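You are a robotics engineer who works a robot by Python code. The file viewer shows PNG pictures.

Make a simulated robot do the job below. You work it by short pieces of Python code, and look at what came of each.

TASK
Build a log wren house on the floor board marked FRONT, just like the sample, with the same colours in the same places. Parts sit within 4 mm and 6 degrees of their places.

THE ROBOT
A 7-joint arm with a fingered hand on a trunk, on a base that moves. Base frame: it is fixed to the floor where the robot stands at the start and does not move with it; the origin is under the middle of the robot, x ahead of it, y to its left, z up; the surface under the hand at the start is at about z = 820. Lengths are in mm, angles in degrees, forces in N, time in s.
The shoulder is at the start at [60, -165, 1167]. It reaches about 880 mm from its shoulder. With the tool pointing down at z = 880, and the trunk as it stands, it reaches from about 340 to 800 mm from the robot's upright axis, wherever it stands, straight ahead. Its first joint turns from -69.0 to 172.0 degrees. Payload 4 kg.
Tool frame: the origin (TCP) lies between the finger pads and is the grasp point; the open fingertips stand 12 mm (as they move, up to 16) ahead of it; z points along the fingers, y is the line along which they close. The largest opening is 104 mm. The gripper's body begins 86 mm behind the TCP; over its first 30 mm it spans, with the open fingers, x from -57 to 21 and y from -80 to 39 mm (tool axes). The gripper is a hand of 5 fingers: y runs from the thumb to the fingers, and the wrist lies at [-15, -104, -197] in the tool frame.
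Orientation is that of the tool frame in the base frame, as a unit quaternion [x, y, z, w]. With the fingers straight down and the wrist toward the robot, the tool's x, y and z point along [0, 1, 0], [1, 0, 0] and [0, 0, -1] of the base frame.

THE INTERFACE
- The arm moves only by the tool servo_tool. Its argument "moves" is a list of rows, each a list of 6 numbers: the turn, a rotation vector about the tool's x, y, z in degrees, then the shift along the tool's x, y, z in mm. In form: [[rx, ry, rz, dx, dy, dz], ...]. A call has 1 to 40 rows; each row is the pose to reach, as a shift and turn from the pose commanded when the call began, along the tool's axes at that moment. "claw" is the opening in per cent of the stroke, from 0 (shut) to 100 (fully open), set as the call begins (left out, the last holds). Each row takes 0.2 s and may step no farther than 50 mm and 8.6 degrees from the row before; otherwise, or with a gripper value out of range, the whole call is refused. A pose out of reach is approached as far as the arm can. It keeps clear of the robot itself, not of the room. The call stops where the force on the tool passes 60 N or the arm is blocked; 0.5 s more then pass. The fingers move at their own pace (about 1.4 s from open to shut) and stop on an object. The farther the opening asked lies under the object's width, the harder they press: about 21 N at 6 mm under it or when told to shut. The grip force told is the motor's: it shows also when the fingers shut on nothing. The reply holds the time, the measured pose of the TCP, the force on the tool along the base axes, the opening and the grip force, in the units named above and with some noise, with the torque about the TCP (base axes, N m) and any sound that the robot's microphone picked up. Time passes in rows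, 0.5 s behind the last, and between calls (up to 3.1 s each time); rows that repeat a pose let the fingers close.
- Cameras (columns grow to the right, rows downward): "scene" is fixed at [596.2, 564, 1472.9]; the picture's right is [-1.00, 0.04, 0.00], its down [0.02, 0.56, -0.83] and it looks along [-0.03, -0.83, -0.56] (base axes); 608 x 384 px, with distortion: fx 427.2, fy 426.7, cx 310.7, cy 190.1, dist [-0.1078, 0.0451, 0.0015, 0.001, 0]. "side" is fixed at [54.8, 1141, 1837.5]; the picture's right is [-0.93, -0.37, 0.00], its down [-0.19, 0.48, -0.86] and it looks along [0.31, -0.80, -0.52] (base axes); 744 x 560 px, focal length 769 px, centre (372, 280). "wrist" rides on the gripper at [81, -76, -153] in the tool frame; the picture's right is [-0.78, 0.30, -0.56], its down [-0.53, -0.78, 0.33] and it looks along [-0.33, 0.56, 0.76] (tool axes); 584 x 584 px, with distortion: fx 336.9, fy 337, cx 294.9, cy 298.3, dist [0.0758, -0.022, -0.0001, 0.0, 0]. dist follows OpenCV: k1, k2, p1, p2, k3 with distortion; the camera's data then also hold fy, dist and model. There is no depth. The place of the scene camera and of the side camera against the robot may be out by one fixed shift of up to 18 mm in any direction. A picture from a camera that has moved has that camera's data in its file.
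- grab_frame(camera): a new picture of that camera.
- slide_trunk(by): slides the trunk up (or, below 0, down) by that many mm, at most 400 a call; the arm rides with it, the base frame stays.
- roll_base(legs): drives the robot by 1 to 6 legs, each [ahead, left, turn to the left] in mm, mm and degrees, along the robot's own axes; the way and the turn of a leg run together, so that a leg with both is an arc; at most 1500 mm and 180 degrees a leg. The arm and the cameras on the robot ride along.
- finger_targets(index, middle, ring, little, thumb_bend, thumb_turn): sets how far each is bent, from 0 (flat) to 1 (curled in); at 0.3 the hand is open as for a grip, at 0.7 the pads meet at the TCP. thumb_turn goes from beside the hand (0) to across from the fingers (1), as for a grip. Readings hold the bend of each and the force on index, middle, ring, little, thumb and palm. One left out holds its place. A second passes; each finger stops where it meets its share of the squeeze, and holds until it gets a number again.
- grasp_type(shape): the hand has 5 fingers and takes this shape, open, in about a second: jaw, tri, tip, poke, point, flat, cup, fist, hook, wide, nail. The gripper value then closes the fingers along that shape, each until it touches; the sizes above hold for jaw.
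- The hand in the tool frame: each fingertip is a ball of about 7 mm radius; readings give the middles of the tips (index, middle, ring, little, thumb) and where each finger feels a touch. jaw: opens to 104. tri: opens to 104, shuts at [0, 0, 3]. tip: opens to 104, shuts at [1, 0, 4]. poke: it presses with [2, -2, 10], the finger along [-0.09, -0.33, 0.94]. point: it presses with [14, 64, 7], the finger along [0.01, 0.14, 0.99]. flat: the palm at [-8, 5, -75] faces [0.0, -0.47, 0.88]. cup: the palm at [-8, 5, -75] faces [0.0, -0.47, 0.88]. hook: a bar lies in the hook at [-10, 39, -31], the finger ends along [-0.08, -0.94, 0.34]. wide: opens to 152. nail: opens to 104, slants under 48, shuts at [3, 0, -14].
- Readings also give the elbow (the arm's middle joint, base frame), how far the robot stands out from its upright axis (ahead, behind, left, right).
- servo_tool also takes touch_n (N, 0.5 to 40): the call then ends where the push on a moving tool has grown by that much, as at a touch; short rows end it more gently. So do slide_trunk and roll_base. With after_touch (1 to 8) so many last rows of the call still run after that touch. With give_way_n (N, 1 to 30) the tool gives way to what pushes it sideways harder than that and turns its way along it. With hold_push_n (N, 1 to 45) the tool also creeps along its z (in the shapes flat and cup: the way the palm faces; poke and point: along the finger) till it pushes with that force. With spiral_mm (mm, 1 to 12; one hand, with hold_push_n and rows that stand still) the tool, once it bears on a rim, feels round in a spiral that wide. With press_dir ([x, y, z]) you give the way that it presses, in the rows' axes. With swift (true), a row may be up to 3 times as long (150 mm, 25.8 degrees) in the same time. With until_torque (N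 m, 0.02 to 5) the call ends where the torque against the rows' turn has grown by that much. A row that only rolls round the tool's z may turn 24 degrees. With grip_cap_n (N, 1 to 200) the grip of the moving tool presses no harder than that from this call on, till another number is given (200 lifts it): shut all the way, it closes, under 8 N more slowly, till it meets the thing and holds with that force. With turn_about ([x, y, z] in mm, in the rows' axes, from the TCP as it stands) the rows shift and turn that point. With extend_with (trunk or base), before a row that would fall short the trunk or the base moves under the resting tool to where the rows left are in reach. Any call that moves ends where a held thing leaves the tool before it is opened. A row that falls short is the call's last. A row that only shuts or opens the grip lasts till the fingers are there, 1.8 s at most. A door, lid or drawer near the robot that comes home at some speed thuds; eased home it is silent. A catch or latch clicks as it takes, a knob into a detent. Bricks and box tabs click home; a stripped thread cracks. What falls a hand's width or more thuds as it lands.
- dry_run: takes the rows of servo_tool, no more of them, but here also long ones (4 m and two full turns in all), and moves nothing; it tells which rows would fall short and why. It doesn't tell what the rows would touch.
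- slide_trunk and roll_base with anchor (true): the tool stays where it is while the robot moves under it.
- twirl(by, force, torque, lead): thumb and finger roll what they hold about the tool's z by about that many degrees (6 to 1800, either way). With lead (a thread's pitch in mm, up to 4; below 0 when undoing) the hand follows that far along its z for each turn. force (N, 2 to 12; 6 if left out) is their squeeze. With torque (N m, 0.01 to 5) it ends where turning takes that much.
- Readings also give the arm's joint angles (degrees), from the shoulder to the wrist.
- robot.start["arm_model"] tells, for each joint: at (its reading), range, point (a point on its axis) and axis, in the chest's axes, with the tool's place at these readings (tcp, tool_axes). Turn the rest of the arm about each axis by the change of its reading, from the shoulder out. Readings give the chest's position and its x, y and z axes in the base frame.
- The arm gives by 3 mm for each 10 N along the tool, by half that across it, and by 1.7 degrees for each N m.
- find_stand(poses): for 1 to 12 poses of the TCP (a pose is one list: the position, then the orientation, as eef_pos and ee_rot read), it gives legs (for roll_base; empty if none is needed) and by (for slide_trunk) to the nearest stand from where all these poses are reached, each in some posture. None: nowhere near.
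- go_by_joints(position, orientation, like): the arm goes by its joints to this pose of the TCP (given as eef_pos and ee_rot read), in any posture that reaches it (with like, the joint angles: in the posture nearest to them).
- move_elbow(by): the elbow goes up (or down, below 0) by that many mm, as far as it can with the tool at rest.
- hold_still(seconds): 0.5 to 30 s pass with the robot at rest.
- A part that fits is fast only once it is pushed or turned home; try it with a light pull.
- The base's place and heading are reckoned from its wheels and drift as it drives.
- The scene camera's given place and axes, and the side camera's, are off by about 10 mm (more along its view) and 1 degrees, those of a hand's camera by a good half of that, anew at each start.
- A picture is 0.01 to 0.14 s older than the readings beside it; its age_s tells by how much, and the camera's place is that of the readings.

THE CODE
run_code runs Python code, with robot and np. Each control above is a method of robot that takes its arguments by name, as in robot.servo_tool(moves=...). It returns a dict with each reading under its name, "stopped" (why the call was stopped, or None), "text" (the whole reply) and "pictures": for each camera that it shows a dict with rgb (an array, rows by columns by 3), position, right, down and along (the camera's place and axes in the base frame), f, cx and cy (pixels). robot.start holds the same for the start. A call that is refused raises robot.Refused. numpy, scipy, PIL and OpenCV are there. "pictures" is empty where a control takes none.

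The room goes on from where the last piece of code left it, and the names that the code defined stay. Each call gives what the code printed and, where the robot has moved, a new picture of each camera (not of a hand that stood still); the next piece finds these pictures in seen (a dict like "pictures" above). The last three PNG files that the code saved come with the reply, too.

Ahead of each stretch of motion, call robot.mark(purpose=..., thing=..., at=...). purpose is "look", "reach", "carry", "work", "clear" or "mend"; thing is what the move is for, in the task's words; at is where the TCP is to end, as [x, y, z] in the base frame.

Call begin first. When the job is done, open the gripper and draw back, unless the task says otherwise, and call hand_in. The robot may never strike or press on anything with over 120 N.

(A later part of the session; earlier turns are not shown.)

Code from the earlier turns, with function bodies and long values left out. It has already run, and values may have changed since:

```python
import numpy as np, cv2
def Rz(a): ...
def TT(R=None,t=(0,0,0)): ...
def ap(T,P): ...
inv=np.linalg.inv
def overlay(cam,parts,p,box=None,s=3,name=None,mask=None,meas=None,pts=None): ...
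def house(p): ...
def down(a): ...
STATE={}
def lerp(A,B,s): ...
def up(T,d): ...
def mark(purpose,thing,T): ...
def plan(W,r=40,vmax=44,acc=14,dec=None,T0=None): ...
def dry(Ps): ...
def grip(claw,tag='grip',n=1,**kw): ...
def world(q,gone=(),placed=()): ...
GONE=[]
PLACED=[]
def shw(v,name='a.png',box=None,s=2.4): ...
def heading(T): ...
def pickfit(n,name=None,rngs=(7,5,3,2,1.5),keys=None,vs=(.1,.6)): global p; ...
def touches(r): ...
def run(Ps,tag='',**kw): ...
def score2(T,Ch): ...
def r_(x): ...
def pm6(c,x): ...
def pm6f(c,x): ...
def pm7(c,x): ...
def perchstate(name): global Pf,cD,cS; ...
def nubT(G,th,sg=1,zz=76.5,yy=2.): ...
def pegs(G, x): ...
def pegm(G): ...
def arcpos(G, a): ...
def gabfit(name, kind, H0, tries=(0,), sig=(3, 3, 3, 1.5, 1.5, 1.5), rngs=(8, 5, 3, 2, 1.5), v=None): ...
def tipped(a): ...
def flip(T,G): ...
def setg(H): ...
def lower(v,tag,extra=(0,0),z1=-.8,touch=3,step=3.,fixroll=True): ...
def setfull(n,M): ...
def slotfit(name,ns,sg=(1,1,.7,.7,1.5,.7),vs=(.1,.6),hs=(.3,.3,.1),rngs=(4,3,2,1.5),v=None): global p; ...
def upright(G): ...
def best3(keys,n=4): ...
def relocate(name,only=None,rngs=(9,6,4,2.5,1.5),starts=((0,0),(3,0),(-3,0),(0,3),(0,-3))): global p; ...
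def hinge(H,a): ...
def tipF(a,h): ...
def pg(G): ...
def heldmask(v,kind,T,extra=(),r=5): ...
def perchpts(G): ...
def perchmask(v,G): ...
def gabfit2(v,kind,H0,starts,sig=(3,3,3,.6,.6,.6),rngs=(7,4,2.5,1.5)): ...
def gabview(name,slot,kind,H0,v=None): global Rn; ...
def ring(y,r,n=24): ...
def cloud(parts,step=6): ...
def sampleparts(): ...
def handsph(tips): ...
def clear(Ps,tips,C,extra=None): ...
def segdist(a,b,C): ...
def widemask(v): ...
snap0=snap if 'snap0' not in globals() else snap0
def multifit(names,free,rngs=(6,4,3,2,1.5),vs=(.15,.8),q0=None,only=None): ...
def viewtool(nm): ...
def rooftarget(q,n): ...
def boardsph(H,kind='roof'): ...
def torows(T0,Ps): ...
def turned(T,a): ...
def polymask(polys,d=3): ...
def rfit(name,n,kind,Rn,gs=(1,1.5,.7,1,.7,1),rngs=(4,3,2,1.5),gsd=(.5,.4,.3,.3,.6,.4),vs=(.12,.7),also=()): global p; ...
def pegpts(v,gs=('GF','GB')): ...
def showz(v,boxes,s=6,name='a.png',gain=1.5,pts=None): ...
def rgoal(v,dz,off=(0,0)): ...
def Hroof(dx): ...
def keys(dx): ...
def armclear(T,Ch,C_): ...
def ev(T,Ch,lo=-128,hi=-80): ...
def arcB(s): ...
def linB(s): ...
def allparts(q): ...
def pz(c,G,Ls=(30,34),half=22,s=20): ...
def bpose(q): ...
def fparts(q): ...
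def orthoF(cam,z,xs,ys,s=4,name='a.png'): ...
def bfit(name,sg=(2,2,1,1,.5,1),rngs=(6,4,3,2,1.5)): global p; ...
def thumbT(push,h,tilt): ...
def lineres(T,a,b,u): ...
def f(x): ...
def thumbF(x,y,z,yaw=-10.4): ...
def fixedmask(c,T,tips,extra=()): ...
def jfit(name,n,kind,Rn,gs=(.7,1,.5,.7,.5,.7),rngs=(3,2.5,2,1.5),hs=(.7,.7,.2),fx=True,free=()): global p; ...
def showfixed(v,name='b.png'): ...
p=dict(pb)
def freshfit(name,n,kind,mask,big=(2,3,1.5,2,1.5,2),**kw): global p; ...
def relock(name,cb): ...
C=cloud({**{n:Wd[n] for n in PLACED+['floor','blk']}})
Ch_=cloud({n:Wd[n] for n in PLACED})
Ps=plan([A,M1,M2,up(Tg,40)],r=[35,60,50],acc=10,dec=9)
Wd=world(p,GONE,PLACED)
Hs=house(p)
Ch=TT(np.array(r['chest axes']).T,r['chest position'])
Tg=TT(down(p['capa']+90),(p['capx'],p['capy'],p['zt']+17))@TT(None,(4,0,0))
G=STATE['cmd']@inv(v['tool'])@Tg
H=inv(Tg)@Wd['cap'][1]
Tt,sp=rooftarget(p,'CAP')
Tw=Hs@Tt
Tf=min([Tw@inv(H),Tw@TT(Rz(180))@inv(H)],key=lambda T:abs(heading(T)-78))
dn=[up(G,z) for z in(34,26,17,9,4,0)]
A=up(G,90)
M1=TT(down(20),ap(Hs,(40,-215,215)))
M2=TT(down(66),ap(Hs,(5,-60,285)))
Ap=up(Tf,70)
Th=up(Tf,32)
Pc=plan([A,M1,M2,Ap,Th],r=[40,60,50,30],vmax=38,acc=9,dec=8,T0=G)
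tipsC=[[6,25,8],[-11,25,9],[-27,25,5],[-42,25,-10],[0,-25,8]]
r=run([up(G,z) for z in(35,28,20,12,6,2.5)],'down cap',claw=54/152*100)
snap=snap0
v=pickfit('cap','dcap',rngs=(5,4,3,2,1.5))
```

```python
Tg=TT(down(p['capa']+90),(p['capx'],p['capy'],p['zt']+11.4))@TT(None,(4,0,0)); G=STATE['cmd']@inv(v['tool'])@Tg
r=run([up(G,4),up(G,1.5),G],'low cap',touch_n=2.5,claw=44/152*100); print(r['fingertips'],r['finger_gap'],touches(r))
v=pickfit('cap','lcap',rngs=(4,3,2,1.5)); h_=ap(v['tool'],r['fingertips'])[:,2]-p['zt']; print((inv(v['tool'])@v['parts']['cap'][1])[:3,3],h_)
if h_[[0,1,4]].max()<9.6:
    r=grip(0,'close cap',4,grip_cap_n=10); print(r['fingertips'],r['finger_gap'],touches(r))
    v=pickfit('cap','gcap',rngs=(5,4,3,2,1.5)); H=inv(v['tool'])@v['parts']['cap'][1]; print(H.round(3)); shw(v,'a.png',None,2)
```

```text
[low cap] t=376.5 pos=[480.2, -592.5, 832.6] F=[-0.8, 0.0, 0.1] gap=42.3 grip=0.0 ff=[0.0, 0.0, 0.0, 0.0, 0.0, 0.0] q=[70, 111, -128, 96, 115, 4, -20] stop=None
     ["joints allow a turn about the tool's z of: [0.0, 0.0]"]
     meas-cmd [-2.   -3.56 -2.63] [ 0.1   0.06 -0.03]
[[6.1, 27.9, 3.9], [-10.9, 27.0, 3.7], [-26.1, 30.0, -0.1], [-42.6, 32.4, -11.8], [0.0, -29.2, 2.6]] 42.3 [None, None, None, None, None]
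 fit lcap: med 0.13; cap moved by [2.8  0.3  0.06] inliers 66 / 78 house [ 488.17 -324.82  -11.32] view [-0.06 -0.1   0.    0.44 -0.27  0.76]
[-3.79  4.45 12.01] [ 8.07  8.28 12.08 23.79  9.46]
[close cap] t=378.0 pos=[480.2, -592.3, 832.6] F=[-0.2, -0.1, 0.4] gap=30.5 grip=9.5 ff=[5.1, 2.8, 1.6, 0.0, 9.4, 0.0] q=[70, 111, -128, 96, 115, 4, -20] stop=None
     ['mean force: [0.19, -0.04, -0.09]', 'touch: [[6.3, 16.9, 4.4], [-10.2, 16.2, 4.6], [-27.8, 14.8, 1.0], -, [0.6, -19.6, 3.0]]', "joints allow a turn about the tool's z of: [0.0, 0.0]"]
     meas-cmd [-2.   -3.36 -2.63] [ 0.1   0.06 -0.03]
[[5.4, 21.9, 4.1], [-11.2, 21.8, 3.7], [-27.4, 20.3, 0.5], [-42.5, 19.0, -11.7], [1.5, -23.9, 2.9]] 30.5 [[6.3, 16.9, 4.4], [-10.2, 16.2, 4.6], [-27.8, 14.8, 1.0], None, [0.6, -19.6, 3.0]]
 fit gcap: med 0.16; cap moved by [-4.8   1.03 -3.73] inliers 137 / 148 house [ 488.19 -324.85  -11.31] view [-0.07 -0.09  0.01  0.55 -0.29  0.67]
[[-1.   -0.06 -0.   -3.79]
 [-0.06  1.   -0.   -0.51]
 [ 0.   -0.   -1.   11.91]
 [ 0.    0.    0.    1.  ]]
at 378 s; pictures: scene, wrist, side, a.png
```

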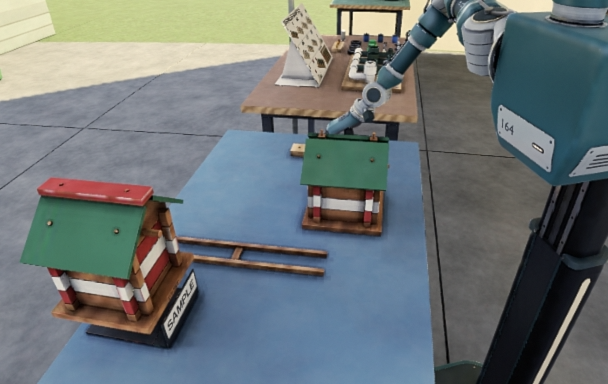

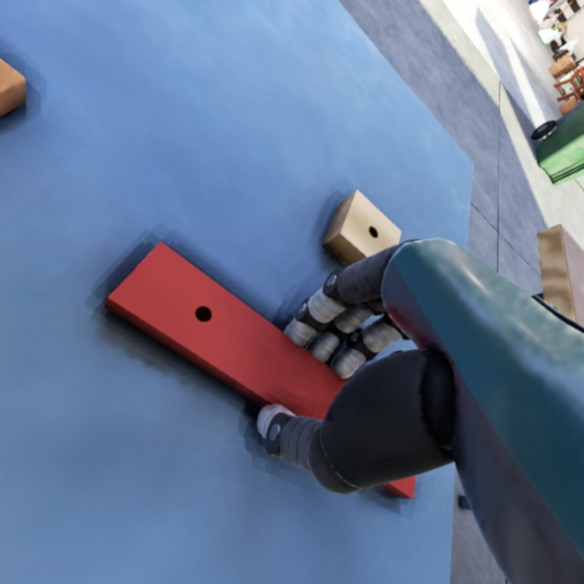

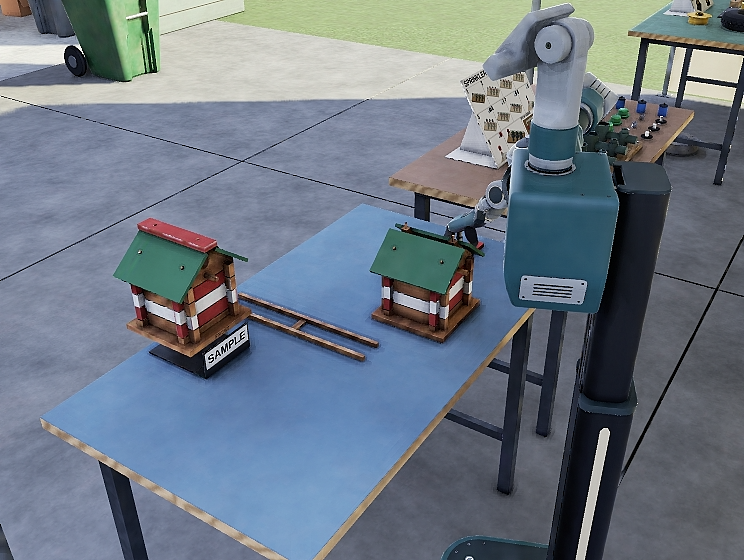

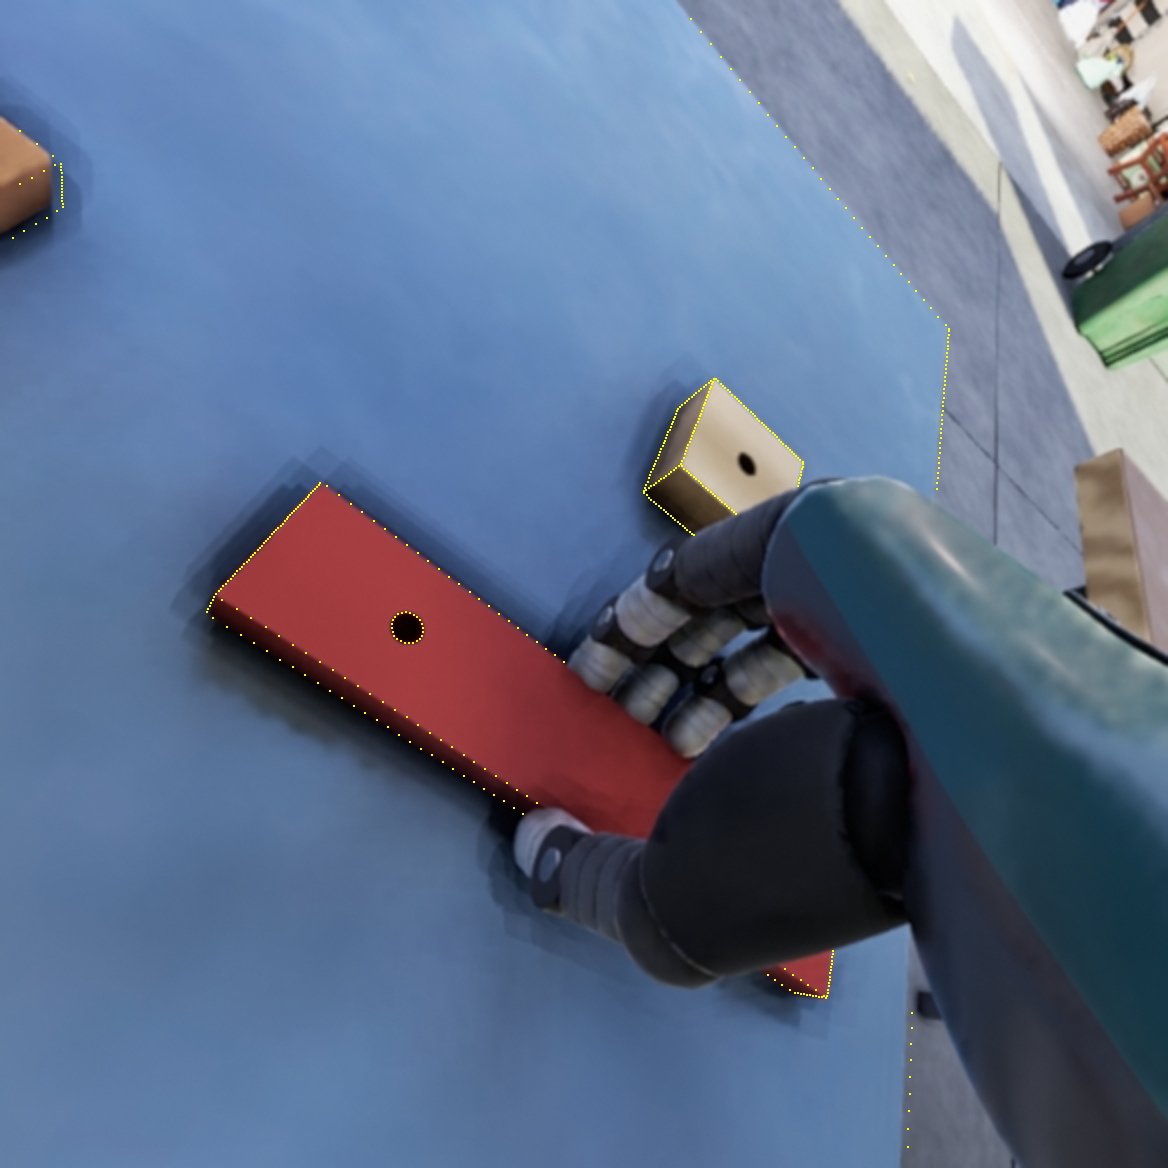

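```python
Hs=house(p); Tt,sp=rooftarget(p,'CAP'); Tw=Hs@Tt
Tf=min([Tw@inv(H),Tw@TT(Rz(180))@inv(H)],key=lambda T:abs(heading(T)-78)); T0=STATE['cmd']; print(heading(Tf))
A=up(T0,95); M1=TT(down(20),ap(Hs,(40,-215,215))); M2=TT(down(68),ap(Hs,(5,-60,282))); Ap=up(Tf,70); Th=up(Tf,34)
Pc=plan([A,M1,M2,Ap,Th],r=[40,60,50,30],vmax=34,acc=7,dec=8); d=dry(Pc); print(len(Pc),d.splitlines()[0]); c0_=clear(Pc,STATE['r']['fingertips'],C,boardsph(H,'cap')); print(c0_)
CM=polymask([[(257,420),(262,405),(282,405),(298,416),(322,418),(335,385),(375,358),(405,352),(457,352),(457,466),(400,480),(345,495),(310,470),(268,456)],
             [(283,332),(305,300),(330,268),(385,248),(415,238),(445,238),(584,335),(584,584),(494,584),(455,470),(405,352),(345,380),(300,350)]],4)
if d.startswith('every row') and c0_[:-3].min()>30:
    GONE.append('cap'); mark('carry','ridge cap',Tf); r=run(Pc,'carry cap'); print(touches(r),r['elbow'])
    if not r['stopped']:
        Rn=setg(H); v=freshfit('hCAP','CAP','cap',CM,big=(4,4,2,2,1.5,2),rngs=(6,4,3,2,1.5),hs=(.5,.5,.15),fx=False); overlay(v['cam'],v['parts'],p,None,2,'a.png',mask=v['mask'],pts=pegpts(v))
```

```text
82.0315118679087
23 every row is in reach
[51 57 68 81 68 51 45 51 64 77 88 80 74 69 65 61 61 60 57 51 34 21 16]
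[carry cap] t=383.8 pos=[481.5, -327.1, 1070.8] F=[-0.5, -0.1, -0.6] gap=29.8 grip=10.0 ff=[5.3, 2.7, 1.9, 0.0, 9.9, 0.0] q=[74, 117, -80, 127, 128, -66, -70] stop=None
     ['touch: [[6.2, 17.6, 3.7], [-11.6, 16.6, 4.0], [-26.8, 16.1, 1.5], -, [0.6, -19.3, 2.2]]', "joints allow a turn about the tool's z of: [50.0, -100.0]"]
     meas-cmd [-1.95 -2.41 -2.85] [ 0.42 -0.14 -0.29]
[[6.2, 17.6, 3.7], [-11.6, 16.6, 4.0], [-26.8, 16.1, 1.5], None, [0.6, -19.3, 2.2]] [174.8, -527.8, 1309.7]
   in hand [ 0.43  0.85 -0.74 -4.19 -0.3  12.39] 153 155
 fit hCAP: med 0.13 inl 341/396 g [ 0.44  0.85 -0.73 -4.19 -0.3  12.41] view [-0.07  0.04  0.06 -0.49  0.26 -0.51] house [ 488.39 -324.95  -11.37]
     peg spacing 118.96 | part in slot axes: pos [ 0.01 -3.05 31.16] rot [-0.02  0.76  0.45] holes [array([ 0.02, -3.51, 31.96]), array([ 0.  , -2.58, 30.36])]
at 384 s; pictures: scene, wrist, side, a.png
```

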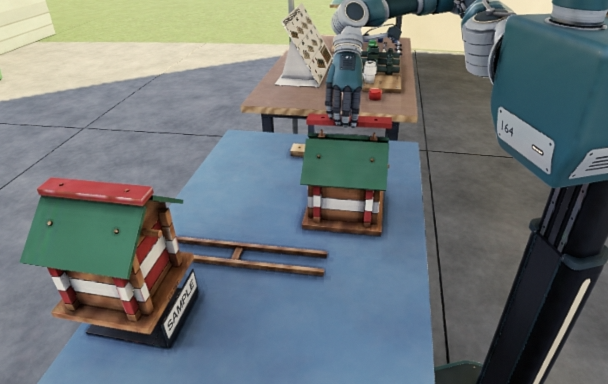

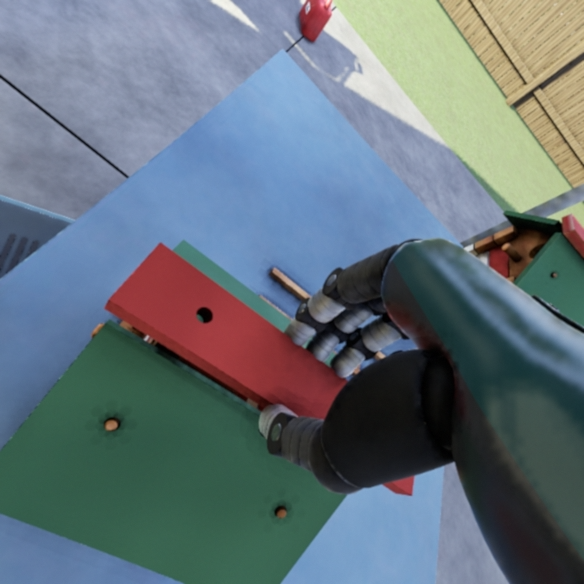

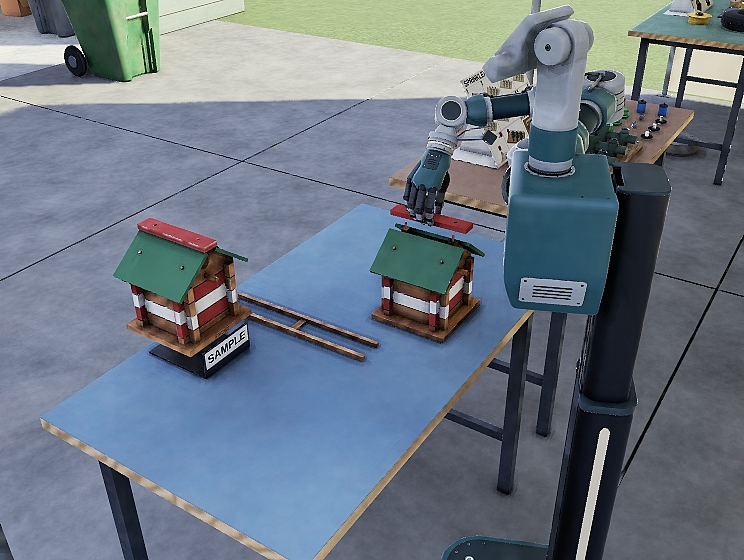

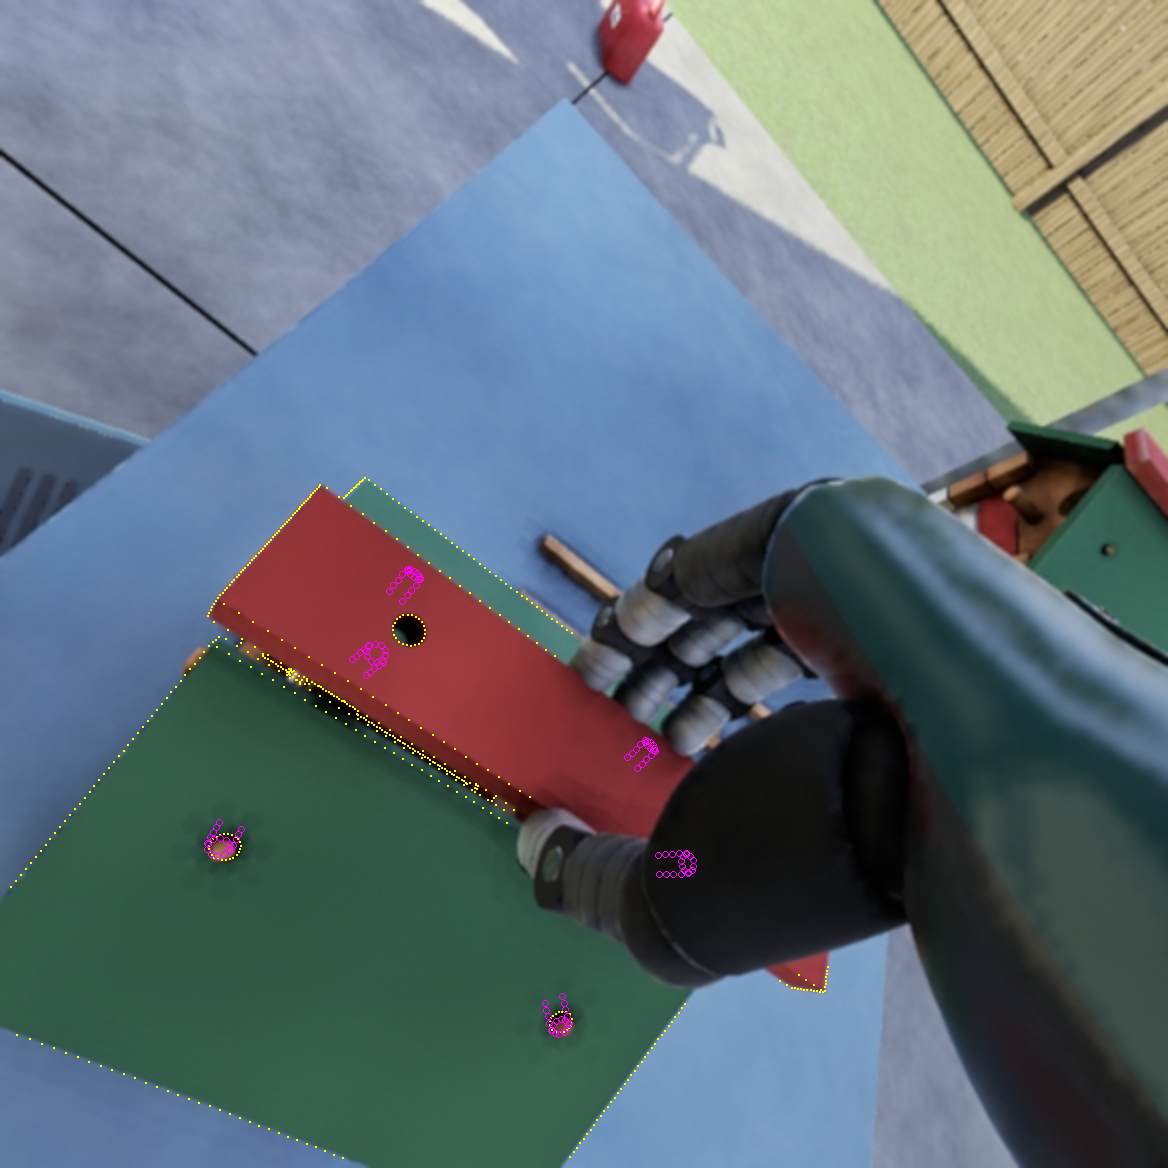

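```python
v=jfit('hCAP','CAP','cap',Rn,rngs=(2,1.5),hs=(.3,.3,.1),free=('GF','GB','RR','RL'))
r=run([lerp(STATE['cmd'],rgoal(v,26),.75),rgoal(v,21),rgoal(v,18.5)],'near CAP',touch_n=3); print(touches(r))
v=freshfit('aCAP','CAP','cap',CM,big=(2,2,1.5,1.5,1,1.5),rngs=(6,4,3,2,1.5),hs=(.3,.3,.1),fx=False)
v=jfit('aCAP','CAP','cap',Rn,rngs=(2,1.5),hs=(.2,.2,.1),free=('GF','GB'))
for g in('GF','GB','RR','RL'): print(g,np.array([p[f'{g}_{k}'] for k in 'xyzrpa']))
showz(v,[(70,230,310,460),(250,490,330,560)],5,'a.png',gain=1.3); showfixed(v)
```

```text
fit hCAP: med 0.22 inl 1353/1573 g [ 0.43  0.95 -0.78 -4.19 -0.38 12.25] view [-0.02  0.09  0.08 -0.68 -0.13  0.16] house [ 488.47 -324.91  -11.41]
     peg spacing 118.95 | part in slot axes: pos [-0.39 -3.43 31.95] rot [0.01 0.92 0.57] holes [array([-0.38, -4.02, 32.92]), array([-0.4 , -2.83, 30.98])]
[near CAP] t=384.9 pos=[482.6, -324.5, 1059.6] F=[-0.8, -1.0, -0.4] gap=29.8 grip=10.2 ff=[5.3, 2.6, 2.0, 0.1, 9.9, 0.0] q=[73, 117, -82, 128, 126, -62, -71] stop=None
     ['touch: [[6.0, 18.2, 4.0], [-11.4, 17.0, 4.2], [-26.9, 15.8, 1.2], -, [-0.6, -18.4, 3.1]]', "joints allow a turn about the tool's z of: [50.0, -110.0]"]
     meas-cmd [-1.74 -3.04 -0.5 ] [ 0.31 -0.25  0.16]
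[[6.0, 18.2, 4.0], [-11.4, 17.0, 4.2], [-26.9, 15.8, 1.2], None, [-0.6, -18.4, 3.1]]
   in hand [ 0.58  0.95 -0.77 -4.18 -0.36 12.33] 154 155
 fit aCAP: med 0.15 inl 326/372 g [ 0.59  0.92 -0.75 -4.18 -0.33 12.37] view [ 0.02 -0.08  0.01  0.72  0.19  0.23] house [ 488.37 -324.94  -11.42]
     peg spacing 118.95 | part in slot axes: pos [ 0.17  0.32 18.52] rot [-0.48 -0.14  0.46] holes [array([ 0.18, -0.16, 18.38]), array([ 0.17,  0.8 , 18.66])]
 fit aCAP: med 0.28 inl 1223/1451 g [ 0.62  1.03 -0.8  -4.18 -0.43 12.2 ] view [ 0.02 -0.08  0.    0.63  0.15  0.26] house [ 488.33 -324.95  -11.41]
     peg spacing 118.86 | part in slot axes: pos [ 0.09  0.19 18.74] rot [-0.52 -0.04  0.5 ] holes [array([ 0.1 , -0.33, 18.7 ]), array([ 0.09,  0.71, 18.77])]
GF [ 0.27 -1.21  0.04 -0.13 -0.31 -0.22]
GB [-0.78 -1.16  0.51  0.02 -0.36  0.67]
RR [ 1.03 -2.03 -0.23  0.05  0.03  0.45]
RL [-0.52 -0.81 -0.76  0.12 -0.01  0.06]
at 385 s; pictures: scene, wrist, side, a.png, b.png
```

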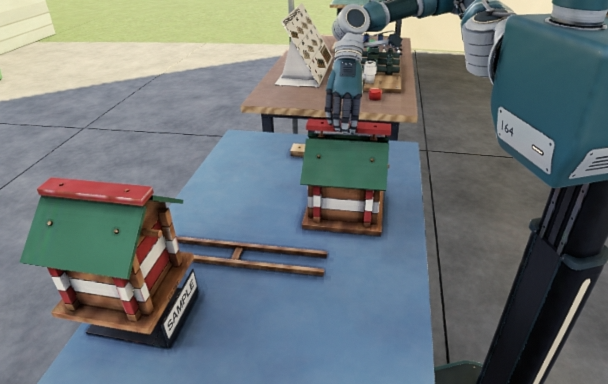

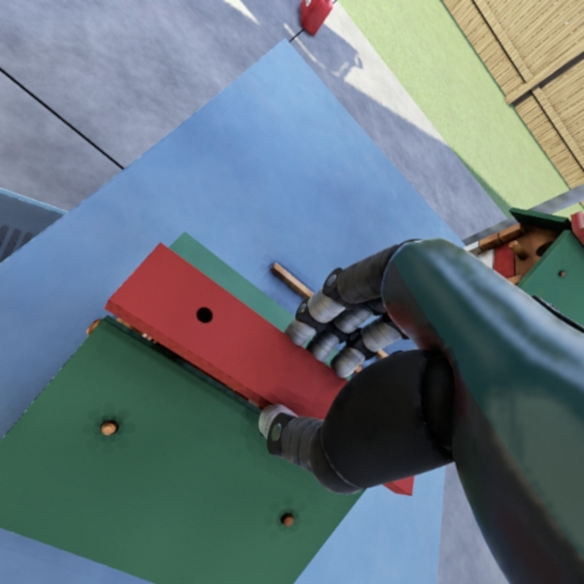

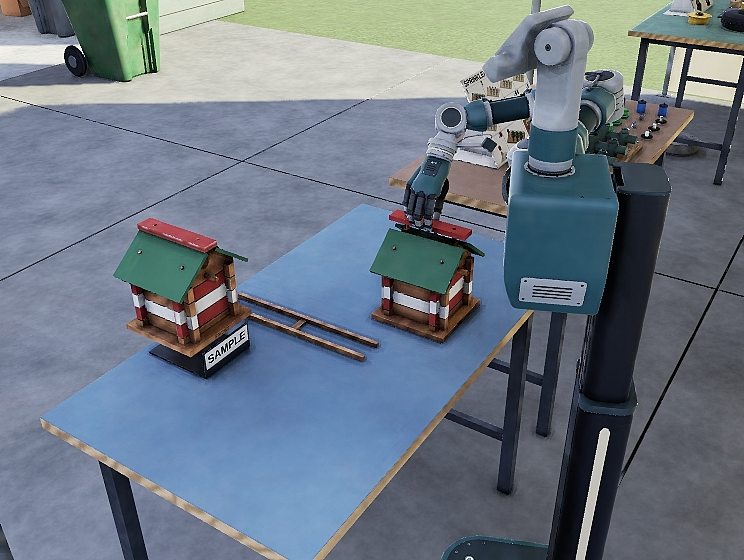

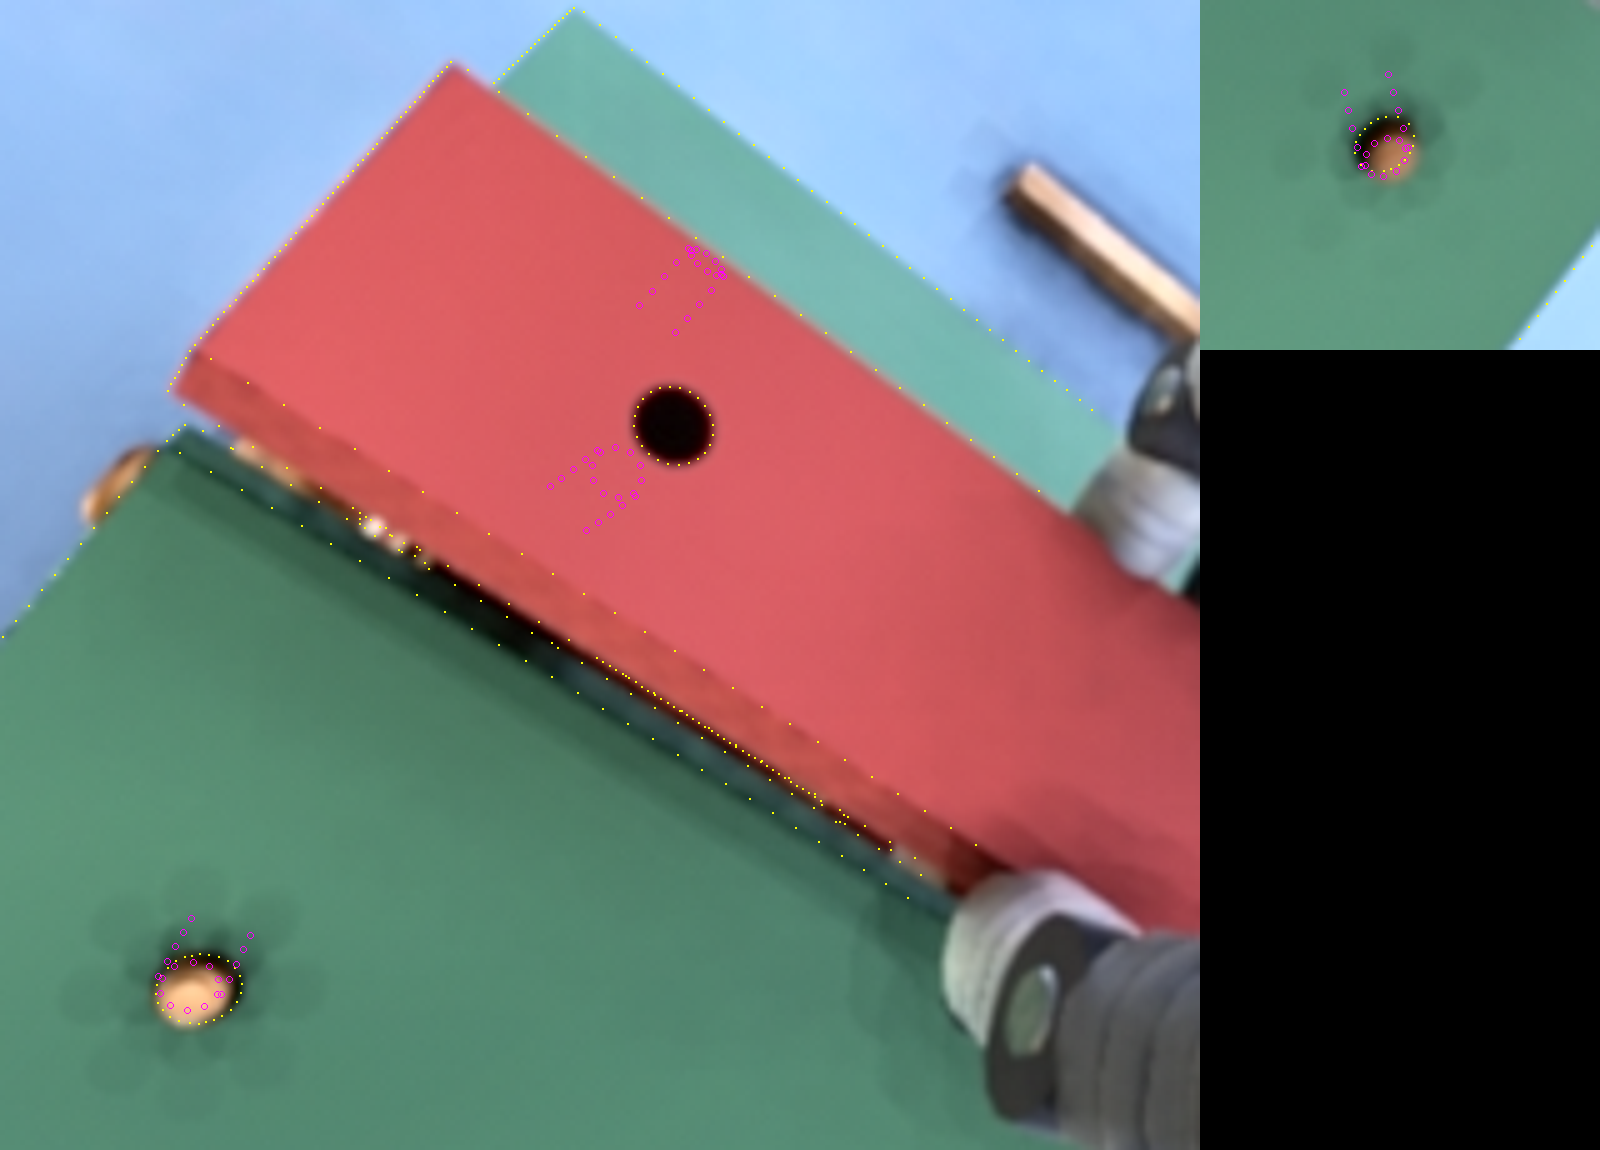

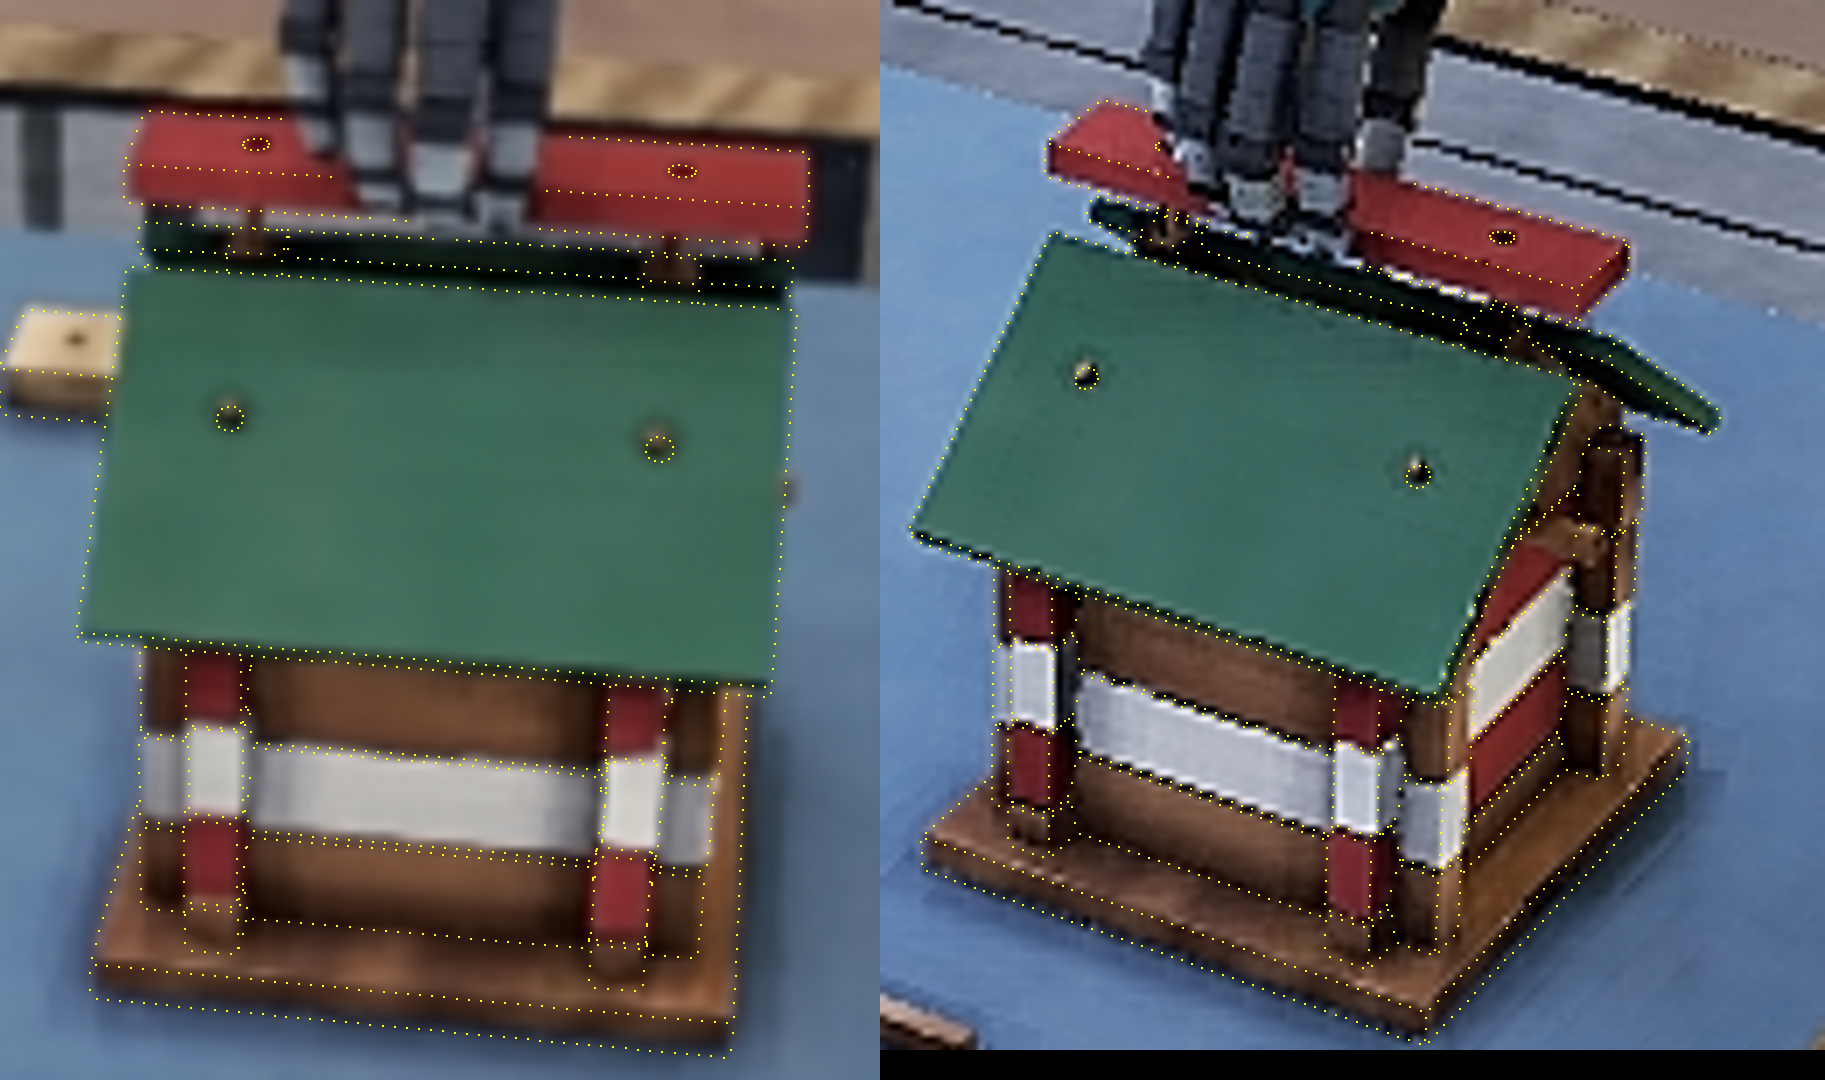

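```python
sx=np.sign(v['Tt'][0,0]); print(sx)
r=run([rgoal(v,z,(.5*sx,0)) for z in(17.5,16,14.5,13,11,8,5,2.5,.5,-.7)],'seat CAP',touch_n=2.5); print(touches(r))
v=freshfit('sCAP','CAP','cap',CM,big=(2,2,1.5,1.5,1,1.5),rngs=(6,4,3,2,1.5),hs=(.3,.3,.1),fx=False)
v=jfit('sCAP','CAP','cap',Rn,rngs=(2,1.5),hs=(.2,.2,.1))
showz(v,[(70,210,310,460),(250,490,330,560)],4.5,'a.png',gain=1.3); showfixed(v)
```

```text
1.0
[seat CAP] t=387.3 pos=[483.4, -324.8, 1038.7] F=[-0.1, -0.4, -0.6] gap=29.5 grip=10.3 ff=[4.7, 3.0, 2.0, 0.0, 9.9, 0.0] q=[72, 116, -85, 128, 126, -59, -73] stop=None
     ['touch: [[6.3, 17.4, 4.1], [-11.4, 16.3, 4.5], [-26.8, 16.8, 1.8], -, [-1.2, -18.9, 3.1]]', "joints allow a turn about the tool's z of: [50.0, -160.0]"]
     meas-cmd [-1.32 -2.91 -1.97] [ 0.25 -0.33 -0.03]
[[6.3, 17.4, 4.1], [-11.4, 16.3, 4.5], [-26.8, 16.8, 1.8], None, [-1.2, -18.9, 3.1]]
   in hand [ 0.89  1.03 -1.57 -4.54 -0.35 12.34] 144 153
 fit sCAP: med 0.12 inl 310/340 g [ 0.92  1.04 -1.58 -4.54 -0.35 12.33] view [-0.07 -0.06 -0.02 -0.09 -0.81  0.44] house [ 488.34 -324.84  -11.41]
     peg spacing 118.86 | part in slot axes: pos [ 1.2  -0.52 -0.49] rot [-0.18  0.14  0.59] holes [array([ 1.21, -1.13, -0.34]), array([ 1.2 ,  0.1 , -0.64])]
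 fit sCAP: med 0.29 inl 1152/1393 g [ 0.84  1.15 -1.63 -4.54 -0.46 12.04] view [-0.05 -0.06 -0.02 -0.13 -0.84  0.47] house [ 488.34 -324.78  -11.4 ]
     peg spacing 118.86 | part in slot axes: pos [ 1.18 -0.68 -0.15] rot [-0.08  0.27  0.63] holes [array([ 1.18, -1.34,  0.14]), array([ 1.17, -0.02, -0.43])]
at 387 s; pictures: scene, wrist, side, a.png, b.png
```

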